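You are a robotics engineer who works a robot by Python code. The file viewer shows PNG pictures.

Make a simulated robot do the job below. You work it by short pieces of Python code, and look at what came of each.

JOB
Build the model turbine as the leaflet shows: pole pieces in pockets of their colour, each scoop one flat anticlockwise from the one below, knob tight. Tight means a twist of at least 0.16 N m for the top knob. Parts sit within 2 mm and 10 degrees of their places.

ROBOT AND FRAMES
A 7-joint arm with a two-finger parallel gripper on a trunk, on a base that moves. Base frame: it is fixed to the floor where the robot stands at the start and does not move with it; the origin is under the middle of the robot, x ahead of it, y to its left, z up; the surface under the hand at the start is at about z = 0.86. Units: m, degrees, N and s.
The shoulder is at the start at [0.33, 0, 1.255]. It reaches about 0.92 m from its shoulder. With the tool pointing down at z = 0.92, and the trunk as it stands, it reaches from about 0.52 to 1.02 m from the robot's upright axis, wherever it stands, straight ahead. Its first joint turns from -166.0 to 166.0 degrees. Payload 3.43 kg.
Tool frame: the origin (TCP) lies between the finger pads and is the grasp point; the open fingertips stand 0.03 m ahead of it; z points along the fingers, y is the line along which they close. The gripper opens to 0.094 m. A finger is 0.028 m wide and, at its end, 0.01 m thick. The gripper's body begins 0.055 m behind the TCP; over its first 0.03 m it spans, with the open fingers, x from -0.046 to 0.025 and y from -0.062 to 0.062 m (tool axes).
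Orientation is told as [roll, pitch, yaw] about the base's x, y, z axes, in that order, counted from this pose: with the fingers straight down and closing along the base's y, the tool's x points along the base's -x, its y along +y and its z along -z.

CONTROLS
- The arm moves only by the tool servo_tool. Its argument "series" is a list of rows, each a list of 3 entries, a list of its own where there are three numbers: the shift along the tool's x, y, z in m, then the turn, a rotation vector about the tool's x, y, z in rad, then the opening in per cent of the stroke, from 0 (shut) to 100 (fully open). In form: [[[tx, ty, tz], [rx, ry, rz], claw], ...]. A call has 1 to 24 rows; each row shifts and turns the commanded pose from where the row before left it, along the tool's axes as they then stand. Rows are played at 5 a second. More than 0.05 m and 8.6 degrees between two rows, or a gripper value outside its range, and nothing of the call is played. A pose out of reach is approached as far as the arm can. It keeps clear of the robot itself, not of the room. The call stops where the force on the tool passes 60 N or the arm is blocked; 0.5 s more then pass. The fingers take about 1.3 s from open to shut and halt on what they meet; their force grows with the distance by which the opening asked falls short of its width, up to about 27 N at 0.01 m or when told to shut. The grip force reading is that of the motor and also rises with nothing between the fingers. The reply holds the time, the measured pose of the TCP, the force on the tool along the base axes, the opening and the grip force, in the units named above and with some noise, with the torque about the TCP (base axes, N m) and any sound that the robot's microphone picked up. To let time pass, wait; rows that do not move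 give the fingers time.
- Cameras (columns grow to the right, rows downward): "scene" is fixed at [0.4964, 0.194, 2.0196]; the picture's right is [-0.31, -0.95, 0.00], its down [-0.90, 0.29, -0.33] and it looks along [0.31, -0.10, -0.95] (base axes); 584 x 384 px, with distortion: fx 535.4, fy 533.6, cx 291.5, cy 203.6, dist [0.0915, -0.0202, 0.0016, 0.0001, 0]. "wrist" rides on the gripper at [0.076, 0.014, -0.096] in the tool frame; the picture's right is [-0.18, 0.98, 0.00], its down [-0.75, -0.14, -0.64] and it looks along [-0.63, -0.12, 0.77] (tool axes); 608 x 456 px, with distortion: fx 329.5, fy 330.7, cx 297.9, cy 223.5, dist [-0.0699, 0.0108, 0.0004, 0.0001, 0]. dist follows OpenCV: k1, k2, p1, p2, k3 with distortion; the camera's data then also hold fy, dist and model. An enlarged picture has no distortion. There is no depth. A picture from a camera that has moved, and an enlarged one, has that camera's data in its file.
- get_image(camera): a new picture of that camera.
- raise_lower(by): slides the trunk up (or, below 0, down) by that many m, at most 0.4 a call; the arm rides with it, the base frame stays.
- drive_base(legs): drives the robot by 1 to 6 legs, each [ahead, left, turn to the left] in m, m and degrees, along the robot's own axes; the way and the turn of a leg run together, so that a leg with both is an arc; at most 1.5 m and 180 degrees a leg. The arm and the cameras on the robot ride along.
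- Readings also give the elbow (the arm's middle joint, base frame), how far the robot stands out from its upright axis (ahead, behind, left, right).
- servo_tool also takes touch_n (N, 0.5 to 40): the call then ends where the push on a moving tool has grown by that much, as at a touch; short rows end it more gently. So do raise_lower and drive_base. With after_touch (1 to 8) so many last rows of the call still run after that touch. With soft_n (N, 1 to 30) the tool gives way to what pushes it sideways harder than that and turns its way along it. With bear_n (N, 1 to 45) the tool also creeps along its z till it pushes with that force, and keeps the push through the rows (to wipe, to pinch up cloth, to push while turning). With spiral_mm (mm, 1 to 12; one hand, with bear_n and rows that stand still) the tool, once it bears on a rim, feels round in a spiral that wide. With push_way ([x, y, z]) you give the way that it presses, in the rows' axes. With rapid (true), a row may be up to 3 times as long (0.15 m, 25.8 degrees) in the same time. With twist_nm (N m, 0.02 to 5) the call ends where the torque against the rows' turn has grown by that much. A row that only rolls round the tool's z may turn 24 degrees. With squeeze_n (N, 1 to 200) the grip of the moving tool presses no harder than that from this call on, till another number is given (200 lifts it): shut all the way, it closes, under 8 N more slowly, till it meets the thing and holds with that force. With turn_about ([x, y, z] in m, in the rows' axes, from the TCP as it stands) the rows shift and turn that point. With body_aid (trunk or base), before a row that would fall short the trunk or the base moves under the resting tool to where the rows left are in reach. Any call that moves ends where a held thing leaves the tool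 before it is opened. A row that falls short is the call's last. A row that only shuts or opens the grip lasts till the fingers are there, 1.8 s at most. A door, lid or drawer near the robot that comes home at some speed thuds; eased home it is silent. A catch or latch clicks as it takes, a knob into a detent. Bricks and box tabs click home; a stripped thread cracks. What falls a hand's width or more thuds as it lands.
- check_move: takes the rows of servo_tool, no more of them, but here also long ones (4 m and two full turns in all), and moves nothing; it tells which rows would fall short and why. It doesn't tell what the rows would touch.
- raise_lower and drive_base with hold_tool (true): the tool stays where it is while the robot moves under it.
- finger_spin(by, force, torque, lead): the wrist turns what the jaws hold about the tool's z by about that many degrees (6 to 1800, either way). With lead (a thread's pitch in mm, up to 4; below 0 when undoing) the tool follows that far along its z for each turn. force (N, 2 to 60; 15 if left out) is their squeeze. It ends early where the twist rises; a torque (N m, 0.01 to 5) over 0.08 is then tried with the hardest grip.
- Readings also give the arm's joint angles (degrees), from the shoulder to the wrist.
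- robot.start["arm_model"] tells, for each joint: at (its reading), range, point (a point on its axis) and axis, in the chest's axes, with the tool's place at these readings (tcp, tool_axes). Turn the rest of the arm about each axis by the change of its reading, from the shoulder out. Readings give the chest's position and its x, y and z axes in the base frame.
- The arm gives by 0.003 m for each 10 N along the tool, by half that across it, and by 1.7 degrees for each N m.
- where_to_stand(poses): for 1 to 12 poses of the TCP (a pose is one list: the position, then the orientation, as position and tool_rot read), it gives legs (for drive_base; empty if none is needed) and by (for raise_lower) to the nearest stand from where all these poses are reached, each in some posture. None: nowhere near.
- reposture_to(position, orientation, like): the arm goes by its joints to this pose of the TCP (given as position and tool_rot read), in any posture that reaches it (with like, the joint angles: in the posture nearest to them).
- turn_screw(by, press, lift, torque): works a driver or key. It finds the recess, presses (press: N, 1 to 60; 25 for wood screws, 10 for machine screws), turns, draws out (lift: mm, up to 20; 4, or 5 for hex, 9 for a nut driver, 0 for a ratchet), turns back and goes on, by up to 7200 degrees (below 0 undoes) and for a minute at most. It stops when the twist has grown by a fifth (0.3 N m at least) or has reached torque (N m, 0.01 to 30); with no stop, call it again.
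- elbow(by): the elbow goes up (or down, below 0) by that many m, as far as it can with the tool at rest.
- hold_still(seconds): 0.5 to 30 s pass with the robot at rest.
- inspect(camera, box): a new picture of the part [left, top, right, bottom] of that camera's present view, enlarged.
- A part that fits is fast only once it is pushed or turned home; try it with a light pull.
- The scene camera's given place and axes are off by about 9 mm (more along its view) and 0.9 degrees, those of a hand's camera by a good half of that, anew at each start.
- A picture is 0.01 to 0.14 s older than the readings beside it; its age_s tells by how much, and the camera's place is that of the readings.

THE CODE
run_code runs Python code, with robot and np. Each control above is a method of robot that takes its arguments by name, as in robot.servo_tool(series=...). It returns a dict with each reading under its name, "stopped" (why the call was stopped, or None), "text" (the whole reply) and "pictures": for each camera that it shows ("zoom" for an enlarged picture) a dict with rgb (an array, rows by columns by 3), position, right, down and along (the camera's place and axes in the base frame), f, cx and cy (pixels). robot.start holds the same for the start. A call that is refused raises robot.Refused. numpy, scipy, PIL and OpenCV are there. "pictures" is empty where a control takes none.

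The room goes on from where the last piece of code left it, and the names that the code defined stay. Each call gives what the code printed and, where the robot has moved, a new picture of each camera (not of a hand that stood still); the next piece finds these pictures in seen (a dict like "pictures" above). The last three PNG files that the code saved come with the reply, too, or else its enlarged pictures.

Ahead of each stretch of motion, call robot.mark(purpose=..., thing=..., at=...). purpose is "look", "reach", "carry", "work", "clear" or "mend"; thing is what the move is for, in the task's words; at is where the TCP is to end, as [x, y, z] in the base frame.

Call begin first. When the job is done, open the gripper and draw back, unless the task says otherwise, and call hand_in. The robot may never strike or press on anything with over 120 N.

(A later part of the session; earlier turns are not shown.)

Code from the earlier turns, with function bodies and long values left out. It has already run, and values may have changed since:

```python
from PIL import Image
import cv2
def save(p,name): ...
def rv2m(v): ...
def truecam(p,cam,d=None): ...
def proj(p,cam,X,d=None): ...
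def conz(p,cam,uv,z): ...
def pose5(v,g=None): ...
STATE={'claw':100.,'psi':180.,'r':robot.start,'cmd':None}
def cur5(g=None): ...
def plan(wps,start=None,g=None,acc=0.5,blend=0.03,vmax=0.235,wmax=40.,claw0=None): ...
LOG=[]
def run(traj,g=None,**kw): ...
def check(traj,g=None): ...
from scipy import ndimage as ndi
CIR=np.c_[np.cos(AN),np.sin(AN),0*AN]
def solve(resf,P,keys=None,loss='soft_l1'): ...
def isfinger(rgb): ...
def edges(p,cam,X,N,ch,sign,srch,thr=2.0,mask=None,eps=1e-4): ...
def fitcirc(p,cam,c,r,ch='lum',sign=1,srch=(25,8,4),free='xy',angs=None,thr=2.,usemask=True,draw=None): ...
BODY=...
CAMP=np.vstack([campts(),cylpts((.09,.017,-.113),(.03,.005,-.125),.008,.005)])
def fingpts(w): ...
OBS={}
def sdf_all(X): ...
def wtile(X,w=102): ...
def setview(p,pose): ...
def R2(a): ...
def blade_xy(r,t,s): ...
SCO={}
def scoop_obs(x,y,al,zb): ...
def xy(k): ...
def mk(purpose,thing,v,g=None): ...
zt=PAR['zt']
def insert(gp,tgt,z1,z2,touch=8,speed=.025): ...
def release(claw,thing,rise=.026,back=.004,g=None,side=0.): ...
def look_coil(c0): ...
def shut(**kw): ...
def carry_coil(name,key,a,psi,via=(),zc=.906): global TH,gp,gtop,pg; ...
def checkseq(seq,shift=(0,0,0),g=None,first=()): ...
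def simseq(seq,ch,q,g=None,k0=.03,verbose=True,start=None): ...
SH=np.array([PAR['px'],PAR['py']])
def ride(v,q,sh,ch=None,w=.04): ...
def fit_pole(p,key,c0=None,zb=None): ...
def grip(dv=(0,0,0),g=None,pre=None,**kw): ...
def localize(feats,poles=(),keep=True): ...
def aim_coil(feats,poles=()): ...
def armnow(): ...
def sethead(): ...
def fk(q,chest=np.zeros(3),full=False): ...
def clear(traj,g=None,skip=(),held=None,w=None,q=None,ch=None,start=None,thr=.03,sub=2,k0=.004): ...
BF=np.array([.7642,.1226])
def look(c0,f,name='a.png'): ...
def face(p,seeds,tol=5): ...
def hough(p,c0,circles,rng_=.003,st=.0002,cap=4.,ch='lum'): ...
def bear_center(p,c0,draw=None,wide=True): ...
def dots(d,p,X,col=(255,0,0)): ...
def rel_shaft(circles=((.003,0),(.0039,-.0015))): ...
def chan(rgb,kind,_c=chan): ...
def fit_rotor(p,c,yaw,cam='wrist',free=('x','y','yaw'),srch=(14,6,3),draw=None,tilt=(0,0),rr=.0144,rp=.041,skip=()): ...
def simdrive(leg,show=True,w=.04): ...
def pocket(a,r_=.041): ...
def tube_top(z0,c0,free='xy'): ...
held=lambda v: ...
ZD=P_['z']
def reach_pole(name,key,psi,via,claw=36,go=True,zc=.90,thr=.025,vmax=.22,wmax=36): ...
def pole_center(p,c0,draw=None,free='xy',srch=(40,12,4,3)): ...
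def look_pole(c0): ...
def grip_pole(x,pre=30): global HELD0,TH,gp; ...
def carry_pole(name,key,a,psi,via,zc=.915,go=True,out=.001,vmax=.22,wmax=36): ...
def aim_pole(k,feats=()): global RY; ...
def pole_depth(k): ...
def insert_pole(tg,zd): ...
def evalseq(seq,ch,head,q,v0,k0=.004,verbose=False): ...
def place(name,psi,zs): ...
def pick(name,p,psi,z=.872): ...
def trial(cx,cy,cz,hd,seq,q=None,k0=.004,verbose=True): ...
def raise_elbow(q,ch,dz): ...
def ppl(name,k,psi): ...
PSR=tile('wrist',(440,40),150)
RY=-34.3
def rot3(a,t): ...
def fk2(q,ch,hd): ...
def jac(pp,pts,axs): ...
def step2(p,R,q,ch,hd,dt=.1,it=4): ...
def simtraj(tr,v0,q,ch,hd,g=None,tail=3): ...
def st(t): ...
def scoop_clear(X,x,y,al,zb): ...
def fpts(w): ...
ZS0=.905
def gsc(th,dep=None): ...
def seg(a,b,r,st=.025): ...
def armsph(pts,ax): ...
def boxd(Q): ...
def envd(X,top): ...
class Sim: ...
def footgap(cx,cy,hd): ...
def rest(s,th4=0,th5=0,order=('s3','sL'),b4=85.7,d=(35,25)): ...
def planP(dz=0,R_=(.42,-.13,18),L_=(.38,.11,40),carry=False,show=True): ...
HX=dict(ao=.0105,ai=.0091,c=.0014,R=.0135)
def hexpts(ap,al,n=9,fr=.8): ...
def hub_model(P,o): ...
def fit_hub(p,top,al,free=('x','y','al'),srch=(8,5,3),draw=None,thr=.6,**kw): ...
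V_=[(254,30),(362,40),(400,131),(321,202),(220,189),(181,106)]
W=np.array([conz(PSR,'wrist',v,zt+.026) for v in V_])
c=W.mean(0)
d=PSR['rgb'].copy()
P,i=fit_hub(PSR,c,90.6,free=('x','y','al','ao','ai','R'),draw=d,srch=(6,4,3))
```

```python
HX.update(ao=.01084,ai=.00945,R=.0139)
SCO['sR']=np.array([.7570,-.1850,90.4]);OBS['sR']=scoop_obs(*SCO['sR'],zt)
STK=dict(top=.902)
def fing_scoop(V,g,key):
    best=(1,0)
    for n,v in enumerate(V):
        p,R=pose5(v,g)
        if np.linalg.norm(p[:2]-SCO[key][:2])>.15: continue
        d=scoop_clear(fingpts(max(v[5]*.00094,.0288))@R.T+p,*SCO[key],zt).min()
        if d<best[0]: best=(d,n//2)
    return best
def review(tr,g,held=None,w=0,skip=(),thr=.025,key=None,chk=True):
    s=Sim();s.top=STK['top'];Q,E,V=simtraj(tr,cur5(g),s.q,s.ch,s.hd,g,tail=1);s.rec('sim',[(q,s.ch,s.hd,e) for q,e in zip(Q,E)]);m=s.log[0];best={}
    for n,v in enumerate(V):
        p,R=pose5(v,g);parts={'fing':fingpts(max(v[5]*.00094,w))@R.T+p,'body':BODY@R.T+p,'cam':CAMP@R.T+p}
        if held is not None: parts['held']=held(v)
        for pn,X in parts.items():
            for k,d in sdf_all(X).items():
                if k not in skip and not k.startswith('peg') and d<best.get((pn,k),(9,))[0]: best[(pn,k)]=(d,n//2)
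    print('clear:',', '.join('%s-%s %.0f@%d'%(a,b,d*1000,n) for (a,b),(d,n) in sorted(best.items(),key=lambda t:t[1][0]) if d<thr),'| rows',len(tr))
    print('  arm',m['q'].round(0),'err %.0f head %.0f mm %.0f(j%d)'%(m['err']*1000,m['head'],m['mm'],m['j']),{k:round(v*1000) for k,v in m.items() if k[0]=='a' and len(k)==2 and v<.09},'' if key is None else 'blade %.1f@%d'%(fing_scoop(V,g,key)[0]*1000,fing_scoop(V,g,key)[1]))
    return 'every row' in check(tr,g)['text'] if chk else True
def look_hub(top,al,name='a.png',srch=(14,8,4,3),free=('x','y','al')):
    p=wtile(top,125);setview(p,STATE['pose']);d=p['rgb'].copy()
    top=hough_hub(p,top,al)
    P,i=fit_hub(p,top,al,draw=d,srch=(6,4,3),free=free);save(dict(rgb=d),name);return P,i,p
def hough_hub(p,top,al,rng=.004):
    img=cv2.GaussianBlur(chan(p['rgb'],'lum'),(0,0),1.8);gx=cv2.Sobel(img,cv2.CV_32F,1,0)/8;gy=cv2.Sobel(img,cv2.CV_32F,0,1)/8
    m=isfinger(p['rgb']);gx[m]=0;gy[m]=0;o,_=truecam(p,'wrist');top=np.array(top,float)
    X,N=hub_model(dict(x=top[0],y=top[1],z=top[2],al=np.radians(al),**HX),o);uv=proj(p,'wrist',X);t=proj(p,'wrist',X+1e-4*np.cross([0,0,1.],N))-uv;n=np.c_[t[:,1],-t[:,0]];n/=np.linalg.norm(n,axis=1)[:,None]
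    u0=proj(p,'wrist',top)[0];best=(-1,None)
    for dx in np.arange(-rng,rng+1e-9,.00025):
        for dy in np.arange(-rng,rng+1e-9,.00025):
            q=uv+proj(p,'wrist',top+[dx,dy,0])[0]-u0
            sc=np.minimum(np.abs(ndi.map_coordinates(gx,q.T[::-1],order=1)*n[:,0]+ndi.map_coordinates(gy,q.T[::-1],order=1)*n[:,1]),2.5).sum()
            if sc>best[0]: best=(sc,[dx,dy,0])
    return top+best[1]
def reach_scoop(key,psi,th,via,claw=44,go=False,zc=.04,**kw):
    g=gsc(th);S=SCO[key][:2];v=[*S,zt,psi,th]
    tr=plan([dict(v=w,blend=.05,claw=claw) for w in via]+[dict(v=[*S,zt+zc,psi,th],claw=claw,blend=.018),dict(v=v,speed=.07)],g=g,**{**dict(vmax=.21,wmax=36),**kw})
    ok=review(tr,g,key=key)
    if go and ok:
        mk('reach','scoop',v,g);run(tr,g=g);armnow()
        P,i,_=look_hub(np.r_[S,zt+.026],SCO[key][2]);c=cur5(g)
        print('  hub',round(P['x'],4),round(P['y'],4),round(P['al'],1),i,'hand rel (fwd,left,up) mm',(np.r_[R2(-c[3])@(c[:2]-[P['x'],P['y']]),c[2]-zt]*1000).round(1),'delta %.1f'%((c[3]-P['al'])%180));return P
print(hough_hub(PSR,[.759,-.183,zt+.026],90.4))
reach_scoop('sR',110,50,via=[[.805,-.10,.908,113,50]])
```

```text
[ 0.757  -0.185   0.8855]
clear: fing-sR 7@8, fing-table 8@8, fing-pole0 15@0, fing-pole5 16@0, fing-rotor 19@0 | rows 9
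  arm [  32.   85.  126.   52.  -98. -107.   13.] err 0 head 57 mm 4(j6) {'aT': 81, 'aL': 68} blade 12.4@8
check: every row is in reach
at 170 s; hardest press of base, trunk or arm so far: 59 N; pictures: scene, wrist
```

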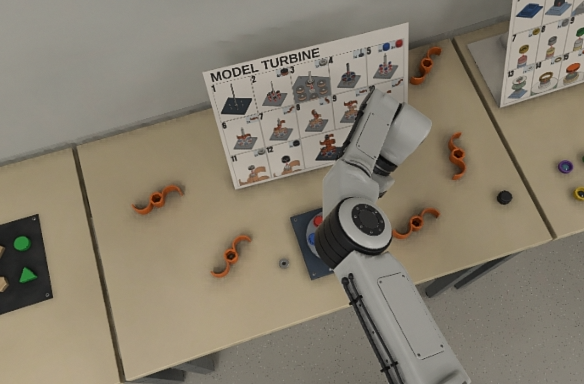

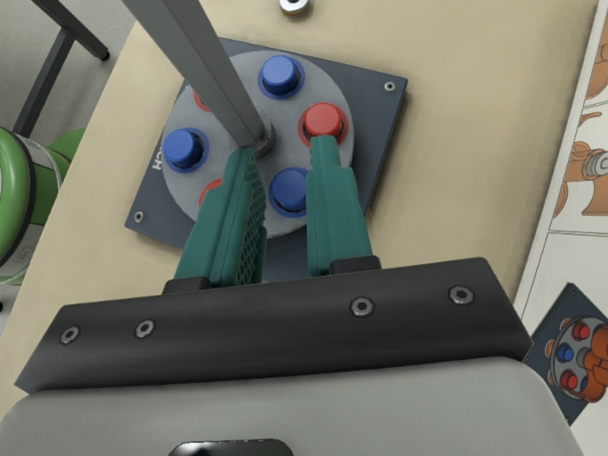

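```python
P=reach_scoop('sR',110,50,via=[[.805,-.10,.908,113,50]],go=True)
```

```text
clear: fing-sR 7@8, fing-table 8@8, fing-pole0 15@0, fing-pole5 16@0, fing-rotor 19@0 | rows 9
  arm [  32.   85.  126.   52.  -98. -107.   13.] err 0 head 57 mm 4(j6) {'aT': 81, 'aL': 68} blade 12.4@8
check: every row is in reach
t 172.4 stop None G [  0.7567  -0.1843   0.8672 109.9649  50.1452] F [-0.5, -0.3, 0.6] T [-0.01, -0.03, 0.02] w 0.0416 ff 0.1 q [31.3, 82.4, 121.2, 51.9, -93.0, -109.9, 12.4] chest [0.3206, -0.02, 1.2601]
   >> ["joints allow a turn about the tool's z of: [160.0, -180.0]", 'hardest press of base, trunk or arm so far: 59 N', 'stops so far: 1']
   err mm/deg [ 0.08 -0.33 -0.63 -0.04  0.15] rows 9
arm now {} elbow [0.6807, -0.0899, 1.1916]
  hub 0.7565 -0.1847 90.4 {'n': 93, 'of': 108, 'rms': 0.61} hand rel (fwd,left,up) mm [-0.7 -0.3 -0.6] delta 19.5
at 172 s; hardest press of base, trunk or arm so far: 59 N; pictures: scene, wrist, a.png
```

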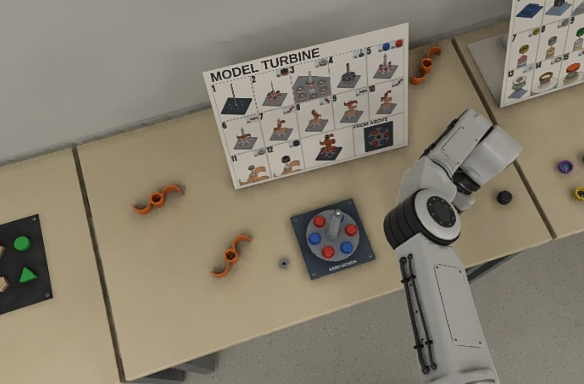

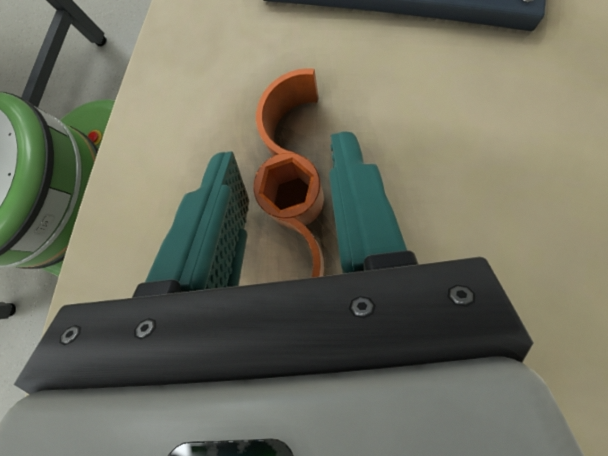

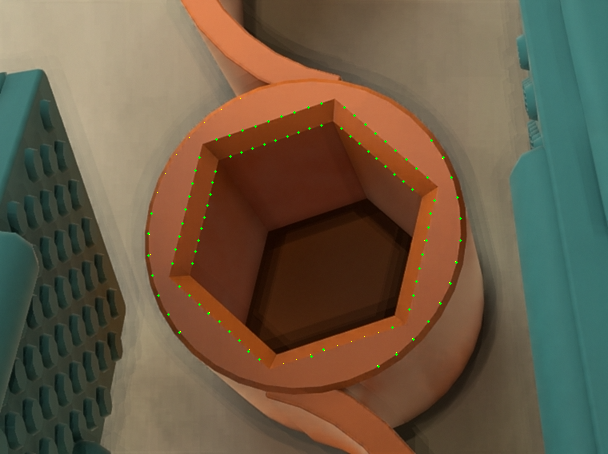

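```python
HS={}
def inhand_scoop(top,al,name='a.png'):
    P,i,p=look_hub(top,al,name);o,R=STATE['pose'];c=cur5()
    HS.update(g=R.T@(np.array([P['x'],P['y'],zt])-o),top=R.T@(np.array([P['x'],P['y'],zt+.026])-o),dl=(c[3]-P['al']+90)%180-90,th=c[4],R=R.copy(),al=P['al'],pic=p,psi=c[3])
    print('  in hand',round(P['x'],4),round(P['y'],4),round(P['al'],1),i,'delta %.1f'%HS['dl'],'g',HS['g'].round(4),'th %.2f'%c[4]);return P
def grip_scoop(P,th):
    g=gsc(th);c=cur5(g);dv=np.r_[np.array([P['x'],P['y']])-c[:2],zt-c[2]]
    if np.linalg.norm(dv[:2])<.0022 and abs(dv[2])<.003: shut()
    else:
        v=c+np.r_[dv*.8,0,0];k=STATE['claw'];run(np.array([np.r_[v,k-2],np.r_[v,k-5],np.r_[v,0]]),g=g)
    return inhand_scoop([P['x'],P['y'],zt+.026],P['al'])
BL=np.vstack([blade_xy(.0215,np.linspace(0,np.pi,14),s) for s in(1,-1)]+[.0144*CIR[::6,:2]])
def held_scoop(v):
    X=BL@R2(v[3]-HS['dl']).T+v[:2];return np.vstack([np.c_[X,np.full(len(X),v[2]+dz)] for dz in(0,.026)])
def carry_scoop(key,psi,via,go=False,zl=.055,zh=1.047,**kw):
    g=HS['g'];th=HS['th'];c=cur5(g);OBS.pop(key,None)
    wp=([dict(v=[*c[:2],zt+zl,c[3],th],claw=0,blend=.03)] if zl else [])+[dict(v=[*w,th],claw=0,blend=.04) for w in via]+[dict(v=[*SH,1.074,psi,th],blend=.008,speed=.12),dict(v=[*SH,zh,psi,th],speed=.045)]
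    tr=plan(wp,g=g,**{**dict(vmax=.21,wmax=34),**kw});ok=review(tr,g,held=held_scoop,w=.0288)
    if go and ok: mk('carry','scoop',[*SH,STK.get('z',ZS0),psi,th],g);run(tr,g=g);armnow()
    return tr
P=grip_scoop(P,50)
psi=RY+120+HS['dl'];print(psi)
tr=carry_scoop('sR',psi,via=[[.775,-.085,1.078,psi+1]])
```

```text
t 173.6 stop None G [  0.7571  -0.1842   0.8675 110.0089  50.1269] F [-0.2, -0.6, 1.2] T [-0.04, -0.02, 0.01] w 0.0276 ff 26.8 q [31.3, 82.4, 121.2, 51.8, -93.0, -110.0, 12.5] chest [0.3207, -0.02, 1.2601]
   >> ['mean force: [-0.12, -0.22, 0.11]', "joints allow a turn about the tool's z of: [160.0, -180.0]", 'hardest press of base, trunk or arm so far: 59 N', 'stops so far: 1']
  in hand 0.7568 -0.1843 90.3 {'n': 70, 'of': 108, 'rms': 0.6} delta 19.7 g [-0.0201 -0.0003  0.0356] th 50.13
105.37429000897478
clear: held-table 6@0, held-shaft 9@12, fing-shaft 10@13, held-rotor 10@13, fing-table 14@0, fing-rotor 18@13 | rows 14
  arm [   7.  114.  129.   83. -102. -104.   24.] err 0 head 50 mm 3(j6) {} 
check: every row is in reach
at 174 s; hardest press of base, trunk or arm so far: 59 N; pictures: scene, wrist, a.png
```

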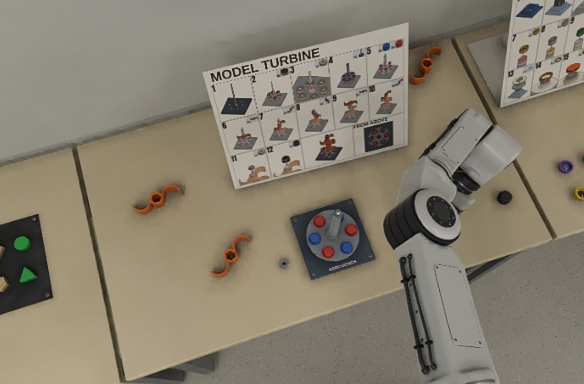

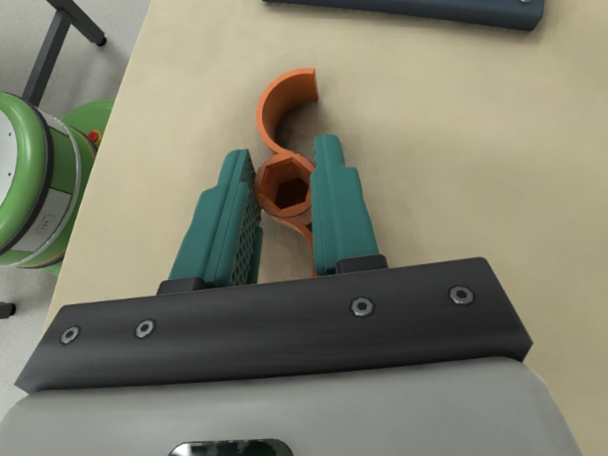

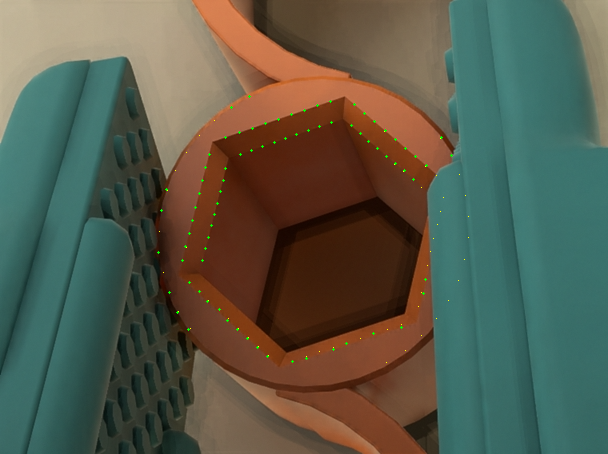

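```python
tr=carry_scoop('sR',psi,via=[[.775,-.088,1.079,psi+1]],go=True)
o,R=STATE['pose'];top=o+R@HS['top']
p=wtile(top,125);setview(p,STATE['pose']);d=p['rgb'].copy()
P,i=fit_hub(p,top,cur5()[3]-HS['dl'],draw=d,srch=(5,3));print(top,{k:round(P[k],4) for k in('x','y','z','al')},i)
dots(d,p,np.r_[SH,1.0592]+.003*CIR,(0,255,255));save(dict(rgb=d),'a.png');PH=p
p=wtile(np.r_[SH,ZD],170);setview(p,STATE['pose']);d=p['rgb'].copy()
P_,i=fit_rotor(p,[*SH,ZD],RY,free=('x','y','yaw'),rr=.01447,draw=d);save(dict(rgb=d),'c.png');print({k_:round(P_[k_],4) for k_ in('x','y','z','yaw')},i)
```

```text
clear: held-table 6@0, held-shaft 9@12, fing-shaft 10@13, held-rotor 10@13, fing-table 14@0, fing-rotor 18@13 | rows 14
  arm [   7.  114.  129.   83. -102. -104.   24.] err 0 head 50 mm 2(j6) {} 
check: every row is in reach
t 176.8 stop None G [  0.7848   0.0032   1.0553 105.2113  50.0003] F [0.2, 0.1, -0.7] T [-0.04, 0.0, -0.03] w 0.0276 ff 26.9 q [4.1, 111.1, 122.7, 83.4, -97.6, -108.7, 23.8] chest [0.321, -0.0209, 1.2573]
   >> ["joints allow a turn about the tool's z of: [140.0, -190.0]", 'hardest press of base, trunk or arm so far: 59 N', 'stops so far: 1']
   err mm/deg [-0.19  0.88  0.26 -0.16 -0.13] rows 14
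arm now {} elbow [0.6611, 0.0765, 1.3703]
[0.7845 0.0032 1.0733] {'x': np.float64(0.7845), 'y': np.float64(0.0032), 'z': np.float64(1.0733), 'al': np.float64(85.7609)} {'n': 61, 'of': 108, 'rms': 0.7}
{'x': np.float64(0.7846), 'y': np.float64(0.002), 'z': np.float64(0.8933), 'yaw': np.float64(-34.2875)} {'n': 75, 'rms': 0.22, 'sd': {'x': np.float64(5e-05), 'y': np.float64(8e-05), 'yaw': np.float64(0.00215)}}
at 177 s; hardest press of base, trunk or arm so far: 59 N; pictures: scene, wrist, a.png, c.png
```

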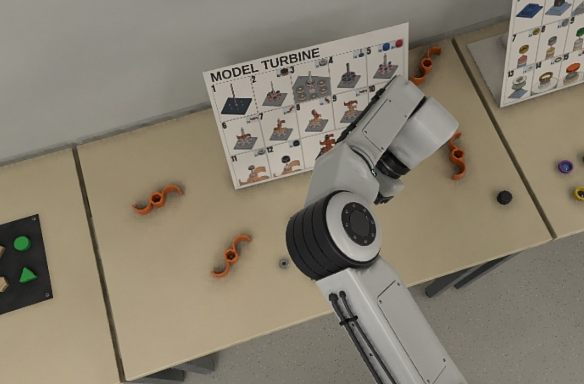

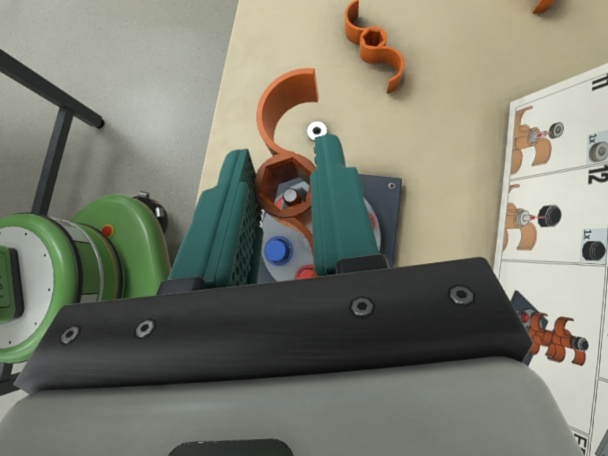

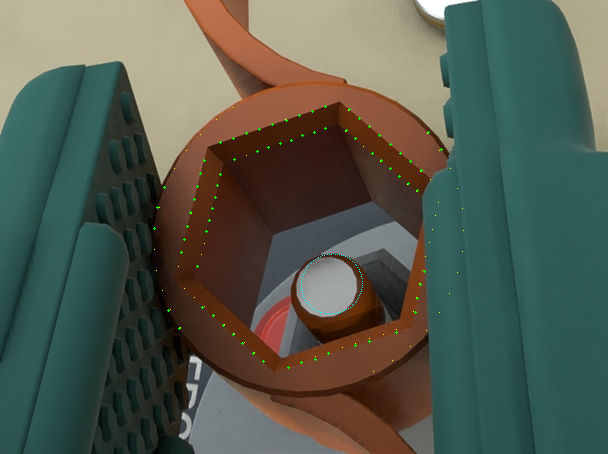

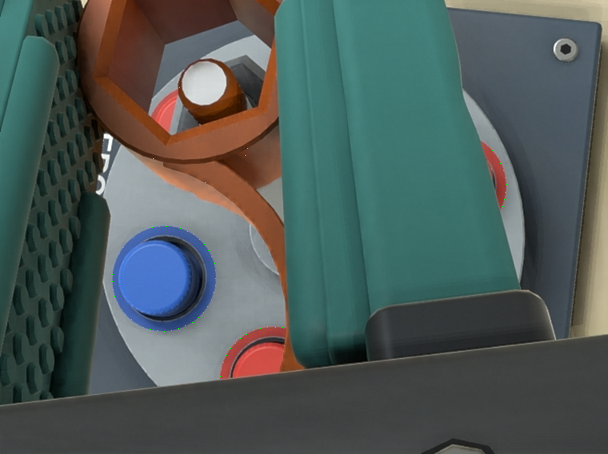

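```python
def aim_scoop(p=None):
    o,R=STATE['pose'];top=o+R@HS['top']
    p=wtile(top,125);setview(p,STATE['pose']);d=p['rgb'].copy()
    P,i=fit_hub(p,top,cur5()[3]-HS['dl'],draw=d,srch=(5,3))
    c=hough(p,np.r_[SH,1.0592],[(.003,0)],.003,cap=8.);x,i2=fitcirc(p,'wrist',c,.003,'lum',-1,srch=(4,3),free='xy',draw=d);save(dict(rgb=d),'a.png')
    print('  hub',np.round([P['x'],P['y']],4),'al %.1f'%P['al'],'moved in hand mm',((np.array([P['x'],P['y']])-top[:2])*1000).round(1),i,'shaft',x[:2].round(4),i2['n'],'off mm',((x[:2]-[P['x'],P['y']])*1000).round(1))
    return x[:2]-(np.array([P['x'],P['y']])-top[:2]),P['al']
def enter_scoop(tg,dal=0,z2=1.028):
    g=HS['g'];c=cur5(g);ps=c[3]+dal
    tr=plan([dict(v=[*tg,min(1.041,c[2]-.002),ps,HS['th']],speed=.022,blend=.002),dict(v=[*tg,z2,ps,HS['th']],speed=.02)],g=g)
    r=run(tr,g=g,soft_n=2,touch_n=10);print('  now',cur5(g));return r
tg,al=aim_scoop();r=enter_scoop(tg,RY+120-al)
save(wtile(STATE['pose'][0]+STATE['pose'][1]@HS['top'],125),'b.png')
```

```text
hub [0.7845 0.0032] al 85.7 moved in hand mm [ 0.  -0.1] {'n': 62, 'of': 108, 'rms': 0.77} shaft [0.7842 0.0019] 90 off mm [-0.4 -1.3]
t 178.2 stop None G [  0.7849   0.0017   1.0355 105.1709  50.0151] F [0.2, 0.5, -0.7] T [0.02, 0.01, 0.02] w 0.0276 ff 26.7 q [4.7, 108.9, 123.2, 82.9, -96.4, -108.0, 22.8] chest [0.3211, -0.021, 1.2573]
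   >> ["joints allow a turn about the tool's z of: [150.0, -190.0]", 'hardest press of base, trunk or arm so far: 59 N', 'stops so far: 1']
   err mm/deg [ 0.42 -0.37 -0.49 -0.07 -0.11] rows 5
  now [  0.7846   0.0016   1.0275 105.1709  50.0151]
at 178 s; hardest press of base, trunk or arm so far: 59 N; pictures: scene, wrist, a.png, b.png
```

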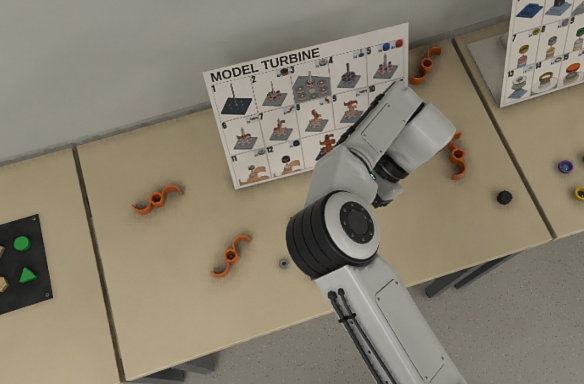

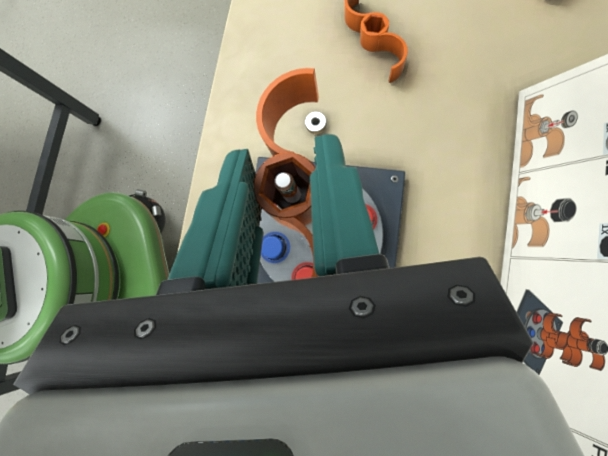

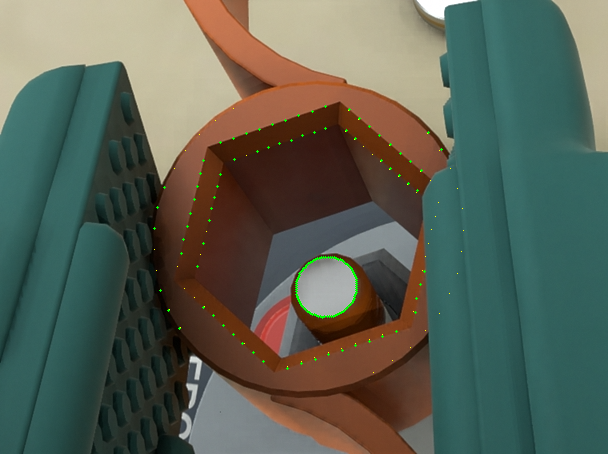

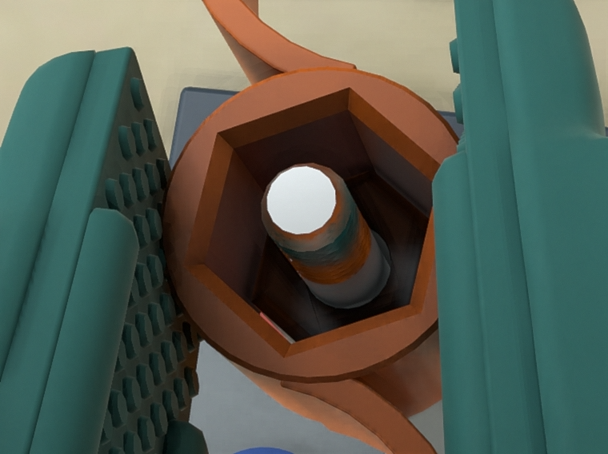

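```python
g=HS['g'];c=cur5(g);tgt=(c[:2]+SH)/2
tr=plan([dict(v=[*tgt,.912,c[3],HS['th']],speed=.06)],g=g)
review(tr,g,w=.0288,chk=False)
r=run(tr,g=g,soft_n=2);print(cur5(g))
if not r['stopped'] and np.linalg.norm(r['force'])<8:
    c=cur5(g);r=run(plan([dict(v=[*c[:2],.901,c[3],c[4]],speed=.015)],g=g),g=g,soft_n=2,touch_n=6);print(cur5(g))
```

```text
clear: fing-rotor 4@10, fing-shaft 10@10, fing-pole1 20@10, fing-pole4 20@10, cam-shaft 22@10 | rows 11
  arm [   8.   97.  129.   76.  -91. -101.   20.] err 0 head 48 mm 7(j6) {'aT': 83} 
t 180.8 stop None G [  0.7848   0.0022   0.9205 105.2897  50.4883] F [-0.4, 0.2, 0.1] T [0.0, 0.01, 0.02] w 0.0275 ff 27.0 q [7.6, 95.6, 126.8, 76.1, -88.4, -103.7, 19.4] chest [0.3211, -0.0209, 1.2573]
   >> ["joints allow a turn about the tool's z of: [150.0, -190.0]", 'hardest press of base, trunk or arm so far: 59 N', 'stops so far: 1']
   err mm/deg [-0.1   0.29  0.46  0.12  0.36] rows 11
[  0.7845   0.0022   0.9125 105.2897  50.4883]
t 182.2 stop stopped in row 4: the force on the tool changed by as much as was asked; the commanded pose now lies on the row's line, as far along as the tool got G [  0.7848   0.002    0.9131 105.2857  50.485 ] F [0.1, 0.5, 3.1] T [0.0, 0.02, -0.02] w 0.0275 ff 27.6 q [7.7, 94.6, 126.8, 75.6, -87.8, -103.6, 19.4] chest [0.3209, -0.021, 1.2572]
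   >> ["joints allow a turn about the tool's z of: [150.0, -190.0]", 'hardest press of base, trunk or arm so far: 59 N', 'stops so far: 1', "stopped in row 4: the force on the tool changed by as much as was asked; the commanded pose now lies on the row's line, as far along as the tool got"]
   err mm/deg [-0.04 -0.27  4.07 -0.   -0.  ] rows 4
[  0.7845   0.0019   0.9051 105.2857  50.485 ]
at 182 s; hardest press of base, trunk or arm so far: 59 N; pictures: scene, wrist
```

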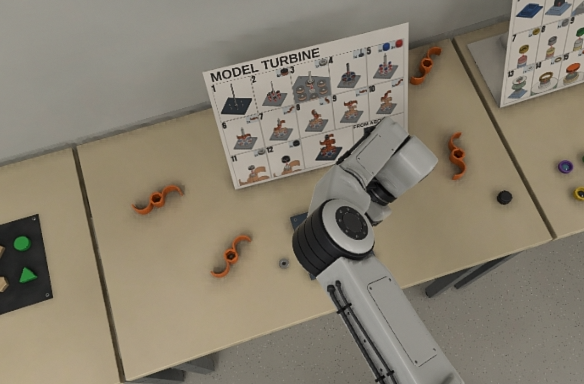

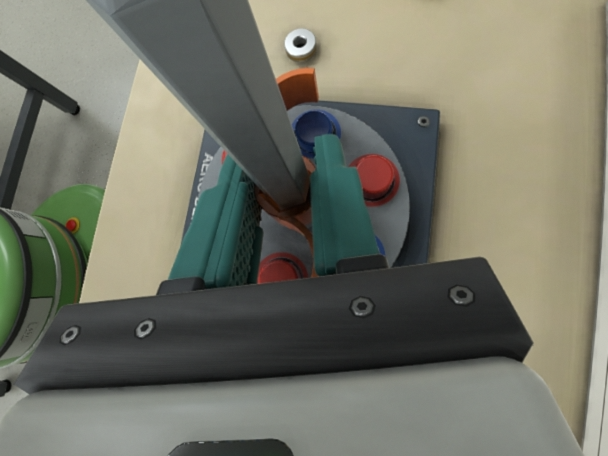

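```python
def release_scoop(n,be,zb,claw=43,back=.04,go=True):
    c=cur5();f=R2(c[3])[:,0];OBS['st%d'%n]=scoop_obs(*SH,be,zb);STK.update(top=zb+.026,z=zb+.026)
    a=c.copy();a[2]=zb+.034;a[:2]-=.004*f;e=c.copy();e[2]=zb+.044;e[:2]-=back*f
    tr=np.vstack([np.r_[c,claw],plan([dict(v=a,claw=claw,blend=.012),dict(v=e)],start=c,claw0=claw)])
    review(tr,None,chk=False)
    if go: mk('clear','scoop',e);run(tr)
release_scoop(1,RY+120,.905)
reach_scoop('sM',24,50,via=[[.82,-.17,.935,75,50],[.868,-.31,.915,30,50]])
```

```text
clear: fing-st1 6@1, fing-rotor 10@1, fing-pole4 12@0, fing-pole1 12@0, fing-shaft 16@1, cam-shaft 19@0, fing-pole0 22@0, fing-pole3 24@0 | rows 5
  arm [  12.   97.  125.   73.  -91. -107.   20.] err 0 head 51 mm 8(j6) {'aT': 74} 
t 183.6 stop None G [  0.7945  -0.0368   0.9477 105.2842  50.5058] F [0.2, 0.1, 0.3] T [-0.01, -0.01, -0.01] w 0.0406 ff 0.2 q [11.8, 96.9, 124.5, 72.8, -90.9, -107.4, 20.2] chest [0.3202, -0.021, 1.2559]
   >> ["joints allow a turn about the tool's z of: [150.0, -190.0]", 'hardest press of base, trunk or arm so far: 59 N', 'stops so far: 1']
   err mm/deg [-0.81 -0.16 -1.26 -0.    0.02] rows 5
clear: fing-sM 7@15, fing-table 8@15, fing-st1 18@0, fing-rotor 23@0 | rows 16
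  arm [ 42.  91. 128.  65. -59. -76.  58.] err 0 head 55 mm 8(j6) {} blade 8.1@15
check: every row is in reach
at 184 s; hardest press of base, trunk or arm so far: 59 N; pictures: scene, wrist
```

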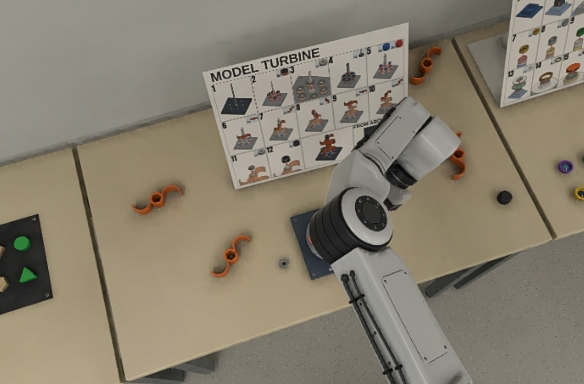

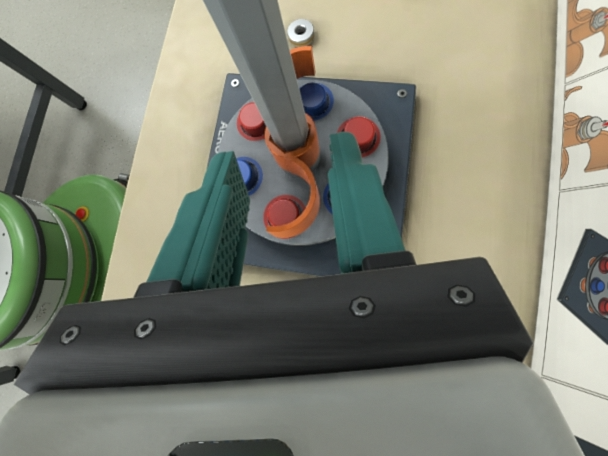

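```python
P=reach_scoop('sM',22,50,via=[[.82,-.17,.935,72,50],[.868,-.31,.915,28,50]],go=True)
```

```text
clear: fing-sM 7@16, fing-table 8@16, fing-st1 18@0, fing-rotor 23@0 | rows 17
  arm [ 41.  92. 128.  67. -57. -75.  59.] err 0 head 55 mm 8(j6) {} blade 8.4@16
check: every row is in reach
t 187.4 stop None G [ 0.8825 -0.3344  0.8688 22.1493 50.2305] F [0.4, 0.2, 1.1] T [0.0, -0.01, -0.02] w 0.0406 ff 0.0 q [39.8, 89.7, 124.2, 66.7, -53.8, -77.3, 60.0] chest [0.3195, -0.0207, 1.2587]
   >> ["joints allow a turn about the tool's z of: [110.0, -290.0]", 'hardest press of base, trunk or arm so far: 59 N', 'stops so far: 1']
   err mm/deg [0.64 2.2  0.94 0.15 0.23] rows 17
arm now {'knob': 92} elbow [0.6707, -0.1416, 1.2356]
  hub 0.8804 -0.3375 148.1 {'n': 88, 'of': 107, 'rms': 0.69} hand rel (fwd,left,up) mm [2.  2.1 0.9] delta 54.0
at 187 s; hardest press of base, trunk or arm so far: 59 N; pictures: scene, wrist, a.png
```

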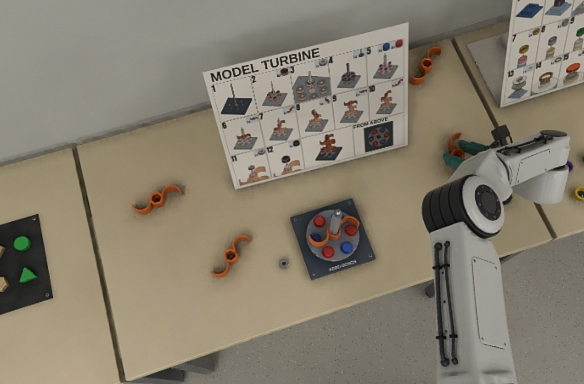

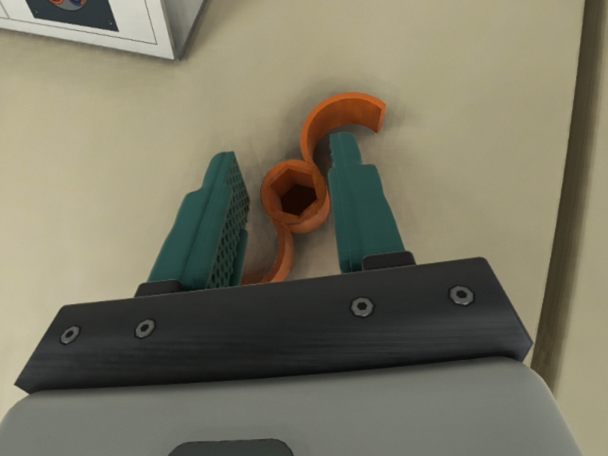

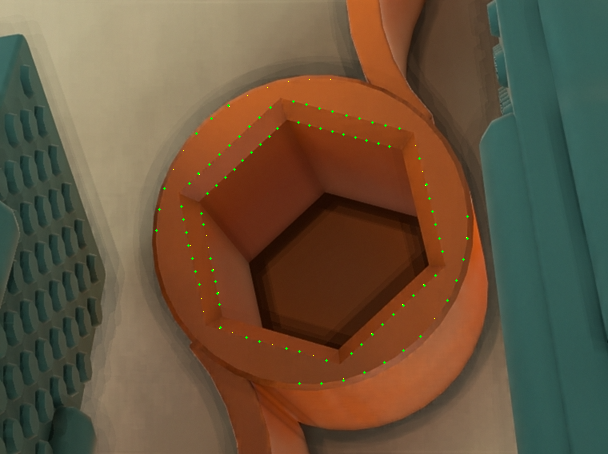

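```python
P=grip_scoop(P,50)
psi=RY+HS['dl'];print(psi)
tr=carry_scoop('sM',psi,via=[[.815,-.11,1.079,psi+1]])
```

```text
t 188.7 stop None G [ 0.8827 -0.3375  0.8672 22.1919 49.8928] F [0.3, -0.3, 0.4] T [0.0, -0.01, -0.03] w 0.0275 ff 26.7 q [39.9, 89.6, 123.9, 66.4, -53.8, -77.0, 60.0] chest [0.3195, -0.0208, 1.2587]
   >> ['mean force: [-0.1, 0.03, -0.01]', "joints allow a turn about the tool's z of: [110.0, -290.0]", 'hardest press of base, trunk or arm so far: 59 N', 'stops so far: 1']
   err mm/deg [ 1.12 -0.95 -0.78  0.04 -0.34] rows 3
  in hand 0.8812 -0.3379 148.3 {'n': 81, 'of': 107, 'rms': 0.33} delta 53.9 g [-0.0209 -0.0002  0.0343] th 49.89
19.628885752212014
clear: held-table 6@0, held-shaft 8@16, fing-shaft 10@17, held-rotor 10@17, fing-table 13@0, fing-rotor 18@17 | rows 18
  arm [-24. 114. 104. 132. -49. -78.  65.] err 0 head 18 mm 2(j2) {} 
check: every row is in reach
at 189 s; hardest press of base, trunk or arm so far: 59 N; pictures: scene, wrist, a.png
```

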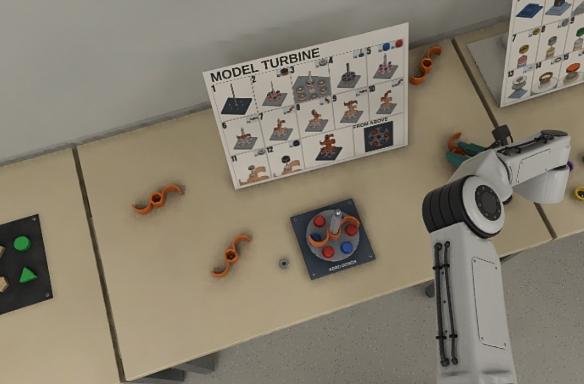

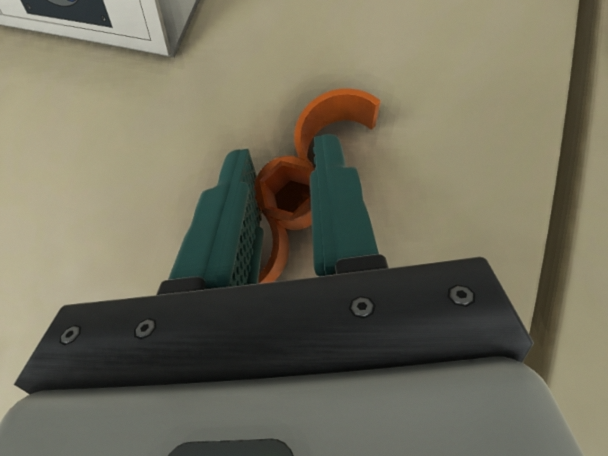

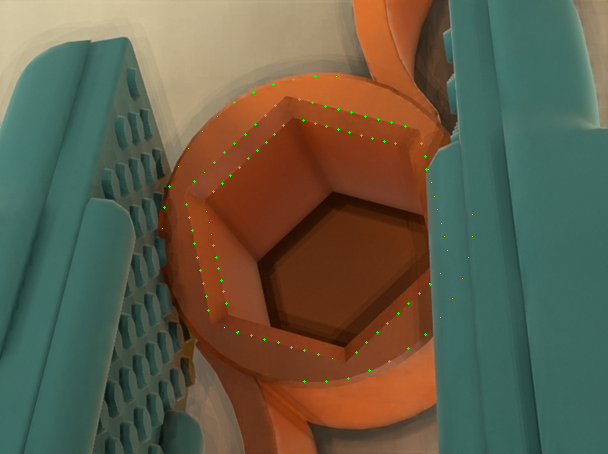

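```python
s=Sim();Q,E,V=simtraj(tr,cur5(HS['g']),s.q,s.ch,s.hd,HS['g'],tail=1)
print(np.degrees(Q[::2]).round(0))
s.q=Q[-1];s.p,s.R=pose5(tr[-1],HS['g'])
for k in range(6):
    s.elbow(-.03);print(np.degrees(s.q).round(0),fk2(s.q,s.ch,s.hd)[2][3].round(3))
```

```text
[[ 40.  90. 124.  66. -54. -77.  61.]
 [ 39.  92. 123.  69. -55. -78.  61.]
 [ 36.  96. 122.  75. -57. -80.  61.]
 [ 32. 101. 122.  83. -58. -81.  59.]
 [ 27. 105. 121.  91. -59. -81.  57.]
 [ 22. 109. 120.  98. -59. -81.  56.]
 [ 17. 113. 119. 105. -60. -81.  55.]
 [ 12. 118. 117. 110. -62. -79.  55.]
 [  5. 121. 115. 115. -62. -78.  56.]
 [ -1. 122. 111. 119. -62. -78.  58.]
 [ -6. 122. 108. 122. -60. -78.  60.]
 [-11. 121. 106. 125. -59. -79.  61.]
 [-16. 120. 104. 128. -57. -78.  63.]
 [-21. 119. 103. 130. -55. -78.  64.]
 [-24. 118. 102. 132. -54. -77.  66.]
 [-25. 117. 102. 132. -52. -77.  66.]
 [-25. 116. 103. 132. -51. -78.  66.]
 [-24. 115. 104. 132. -49. -78.  65.]
 [-24. 114. 104. 132. -49. -78.  65.]]
[-27. 108. 100. 133. -47. -83.  70.] [0.568 0.234 1.37 ]
[-28. 103.  97. 133. -46. -87.  75.] [0.565 0.248 1.339]
[-30.  98.  93. 133. -44. -91.  80.] [0.561 0.259 1.306]
[-31.  92.  90. 133. -42. -94.  84.] [0.557 0.266 1.273]
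[-32.  87.  87. 134. -40. -98.  89.] [0.553 0.269 1.24 ]
[ -32.   81.   84.  134.  -37. -101.   95.] [0.548 0.269 1.206]
at 189 s; hardest press of base, trunk or arm so far: 59 N; pictures: none, as the robot has not moved
```

```python
def rotor_yaw():
    p=wtile(np.r_[SH,ZD],170);setview(p,STATE['pose']);d=p['rgb'].copy()
    P_,i=fit_rotor(p,[*SH,ZD],RY,free=('x','y','yaw'),rr=.01447,draw=d,srch=(10,5,3));save(dict(rgb=d),'c.png');print('  rotor',{k_:round(P_[k_],4) for k_ in('x','y','yaw')},i);return P_['yaw'],i
tr=carry_scoop('sM',psi,via=[[.815,-.11,1.079,psi+1]],go=True,vmax=.19)
tg,al=aim_scoop();yw,i=rotor_yaw()
```

```text
clear: held-table 5@0, held-shaft 8@17, fing-shaft 10@18, held-rotor 10@18, fing-table 13@0, fing-rotor 18@18 | rows 19
  arm [-24. 114. 104. 132. -49. -78.  65.] err 0 head 17 mm 2(j2) {} 
check: every row is in reach
t 192.8 stop None G [ 0.7851  0.0031  1.0563 19.3994 50.104 ] F [-0.1, -0.2, 0.2] T [-0.02, 0.02, 0.01] w 0.0275 ff 27.1 q [-27.7, 107.1, 98.0, 133.2, -47.6, -84.6, 72.1] chest [0.3214, -0.0219, 1.2548]
   >> ["joints allow a turn about the tool's z of: [40.0, -300.0]", 'hardest press of base, trunk or arm so far: 59 N', 'stops so far: 1']
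   err mm/deg [-1.09  0.5   1.56 -0.23  0.21] rows 19
arm now {} elbow [0.5681, 0.2406, 1.3586]
  hub [0.7835 0.0026] al -34.6 moved in hand mm [-0.  0.] {'n': 75, 'of': 108, 'rms': 0.39} shaft [0.7849 0.002 ] 87 off mm [ 1.4 -0.6]
  rotor {'x': np.float64(0.7851), 'y': np.float64(0.002), 'yaw': np.float64(-34.3091)} {'n': 44, 'rms': 0.18, 'sd': {'x': np.float64(9e-05), 'y': np.float64(6e-05), 'yaw': np.float64(0.00232)}}
at 193 s; hardest press of base, trunk or arm so far: 59 N; pictures: scene, wrist, a.png, c.png
```

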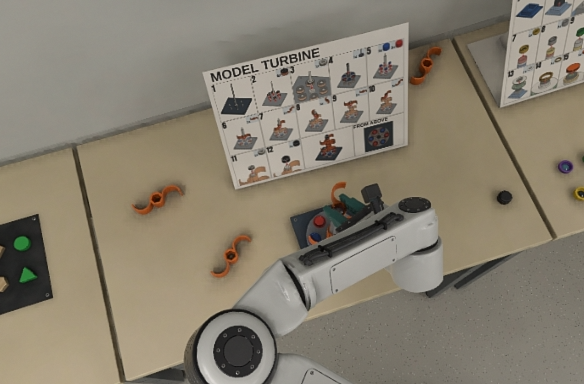

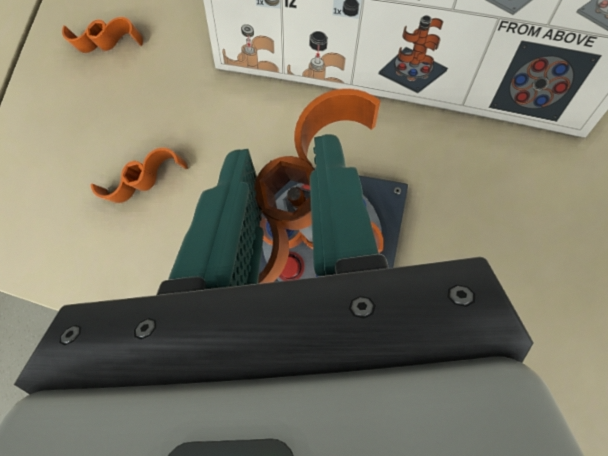

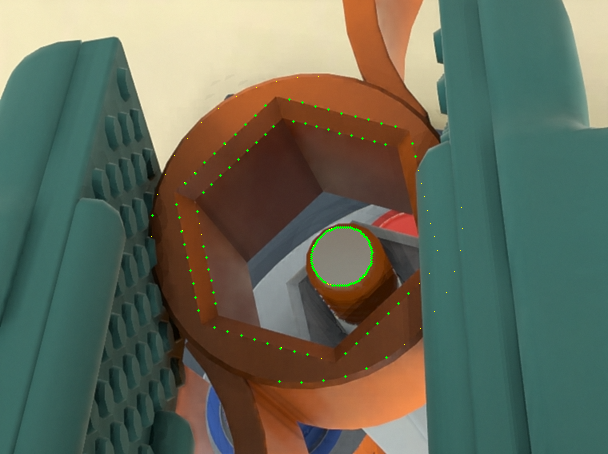

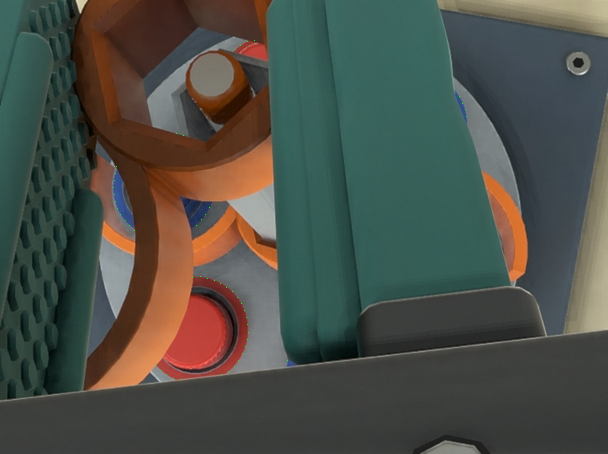

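```python
def slide_scoop(zb):
    g=HS['g'];c=cur5(g);tgt=(c[:2]+SH)/2
    tr=plan([dict(v=[*tgt,zb+.005,c[3],HS['th']],speed=.06,blend=0),dict(v=[*tgt,zb-.0012,c[3],HS['th']],speed=.018)],g=g)
    r=run(tr,g=g,soft_n=2);print('  seat',cur5(g),'wanted',zb);return r
r=enter_scoop(tg,RY-al)
if not r['stopped'] and np.linalg.norm(r['force'])<6: r=slide_scoop(.931)
```

```text
t 194.6 stop None G [ 0.7865  0.0026  1.0365 19.8618 49.808 ] F [-1.1, 0.1, -0.5] T [-0.02, -0.01, 0.0] w 0.0275 ff 27.1 q [-26.7, 104.7, 100.6, 132.7, -44.7, -85.1, 70.8] chest [0.3213, -0.022, 1.2548]
   >> ["joints allow a turn about the tool's z of: [50.0, -340.0]", 'hardest press of base, trunk or arm so far: 59 N', 'stops so far: 1']
   err mm/deg [ 0.03  0.25  0.8   0.13 -0.08] rows 6
  now [ 0.785   0.0022  1.0288 19.8618 49.808 ]
t 196.9 stop None G [ 0.7859  0.0015  0.9391 19.8785 50.3186] F [0.6, 0.3, 7.6] T [-0.02, -0.09, 0.01] w 0.0275 ff 27.0 q [-22.8, 94.1, 112.9, 129.6, -29.5, -86.6, 66.5] chest [0.3211, -0.022, 1.255]
   >> ["joints allow a turn about the tool's z of: [140.0, -340.0]", 'hardest press of base, trunk or arm so far: 59 N', 'stops so far: 1']
   err mm/deg [-0.39 -1.12  1.56  0.02  0.43] rows 10
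  seat [ 0.7844  0.0011  0.9314 19.8785 50.3186] wanted 0.931
at 197 s; hardest press of base, trunk or arm so far: 59 N; pictures: scene, wrist
```

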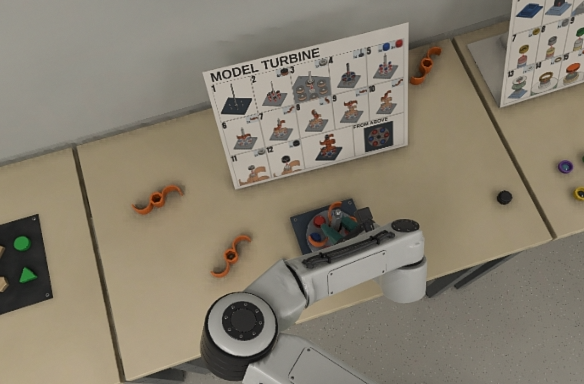

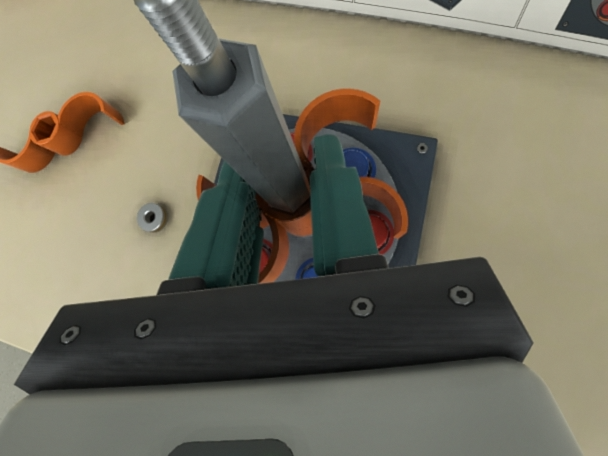

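```python
def simreview(s,tr,g,held=None,w=0,thr=.04,skip=()):
    v0=s.v(g);Q,E,V=simtraj(tr,v0,s.q,s.ch,s.hd,g,tail=1);m=s.rec('sim',[(q,s.ch,s.hd,e) for q,e in zip(Q,E)]);s.q=Q[-1];s.p,s.R=pose5(tr[-1],g);s.psi=tr[-1][3];best={}
    for n,v in enumerate(V):
        p,R=pose5(v,g);parts={'fing':fingpts(max(v[5]*.00094,w))@R.T+p,'body':BODY@R.T+p,'cam':CAMP@R.T+p}
        if held is not None: parts['held']=held(v)
        for pn,X in parts.items():
            for k,d in sdf_all(X).items():
                if k not in skip and not k.startswith('peg') and d<best.get((pn,k),(9,))[0]: best[(pn,k)]=(d,n//2)
    print('clear:',', '.join('%s-%s %.0f@%d'%(a,b,d*1000,n) for (a,b),(d,n) in sorted(best.items(),key=lambda t:t[1][0]) if d<thr),'| rows',len(tr))
    print('  arm',m['q'].round(0),'err %.0f head %.0f mm %.0f(j%d)'%(m['err']*1000,m['head'],m['mm'],m['j']),{k:round(v*1000) for k,v in m.items() if k[0]=='a' and len(k)==2 and v<.09})
def simride(s,leg,w=.042,held=None,g=None):
    best={};n=12;t=Sim(s)
    for i in range(n):
        t.drive(np.array(leg)/n);parts={'fing':fingpts(w)@t.R.T+t.p,'body':BODY@t.R.T+t.p,'cam':CAMP@t.R.T+t.p}
        if held is not None: parts['held']=held(t.v(g))
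        for pn,X in parts.items():
            for k,d in sdf_all(X).items(): best[(pn,k)]=min(best.get((pn,k),9),d)
    m=s.drive(leg);print('drive',leg,{a+'-'+b:round(d*1000) for (a,b),d in best.items() if d<.07 and not b.startswith('peg')},{k:round(v*1000) for k,v in m.items() if k[0]=='a' and len(k)==2 and v<.12},'chest',s.ch.round(3),'G',s.v().round(3))
OBS['st2']=scoop_obs(*SH,RY,.931);STK.update(top=.957,z=.957)
c=cur5();f=R2(c[3])[:,0]
out=np.vstack([np.r_[c,43],plan([dict(v=[*(c[:2]-.004*f),.966,c[3],50],claw=43,blend=.012),dict(v=[*(c[:2]-.045*f),.978,c[3],50],blend=.012,speed=.12),dict(v=[.765,-.085,.985,17,50],blend=.03),dict(v=[.885,-.165,.98,6,50])],start=c,claw0=43,vmax=.2)])
s=Sim();s.top=.957;simreview(s,out,None,thr=.03);check(out)
for R_ in [(.42,-.13,18),(.42,-.16,15)]:
    t=Sim(s);leg=t.legto(*R_);simride(t,leg);print(footgap(*R_))
    g=gsc(50);S=SCO['sF'][:2]
    tr=plan([dict(v=[*S,zt+.04,-8,50],claw=44,blend=.02),dict(v=[*S,zt,-8,50],speed=.07)],start=t.v(g),g=g);simreview(t,tr,g,thr=.07)
```

```text
clear: fing-st2 5@1, fing-rotor 9@2, fing-st1 9@0, fing-shaft 15@2, body-rotor 30@0 | rows 11
  arm [ -3.  94. 104. 109. -38. -78.  81.] err 0 head 19 mm 10(j4) {}
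check: every row is in reach
drive [0.0524, -0.0963, -7.04] {'fing-leaflet': 57} {'aT': 108} chest [ 0.42  -0.13   1.255] G [ 0.962 -0.341  0.98  -1.04  50.   ]
(np.float64(0.08780088440883888), np.float64(0.17817591728978022))
clear: fing-sF 7@8, fing-table 8@8, body-leaflet 28@4, fing-wall 37@7, body-table 39@8, body-sF 43@8, fing-leaflet 56@4 | rows 9
  arm [  8.  81. 107.  61. -39. -43. 105.] err 0 head 40 mm 30(j2) {'aT': 62, 'aL': 37}
drive [0.0457, -0.1059, -10.04] {} {'aT': 110} chest [ 0.42  -0.16   1.255] G [ 0.95  -0.399  0.98  -4.04  50.   ]
(np.float64(0.06608932091498593), np.float64(0.1665778554945267))
clear: fing-sF 7@9, fing-table 8@9, body-leaflet 29@8, fing-wall 37@8, body-table 39@9, body-sF 43@9, fing-leaflet 56@8, body-leafletR 60@4 | rows 10
  arm [  1.  82. 109.  64. -38. -42. 104.] err 0 head 39 mm 30(j2) {'aT': 69, 'aL': 38}
at 197 s; hardest press of base, trunk or arm so far: 59 N; pictures: scene, wrist
```

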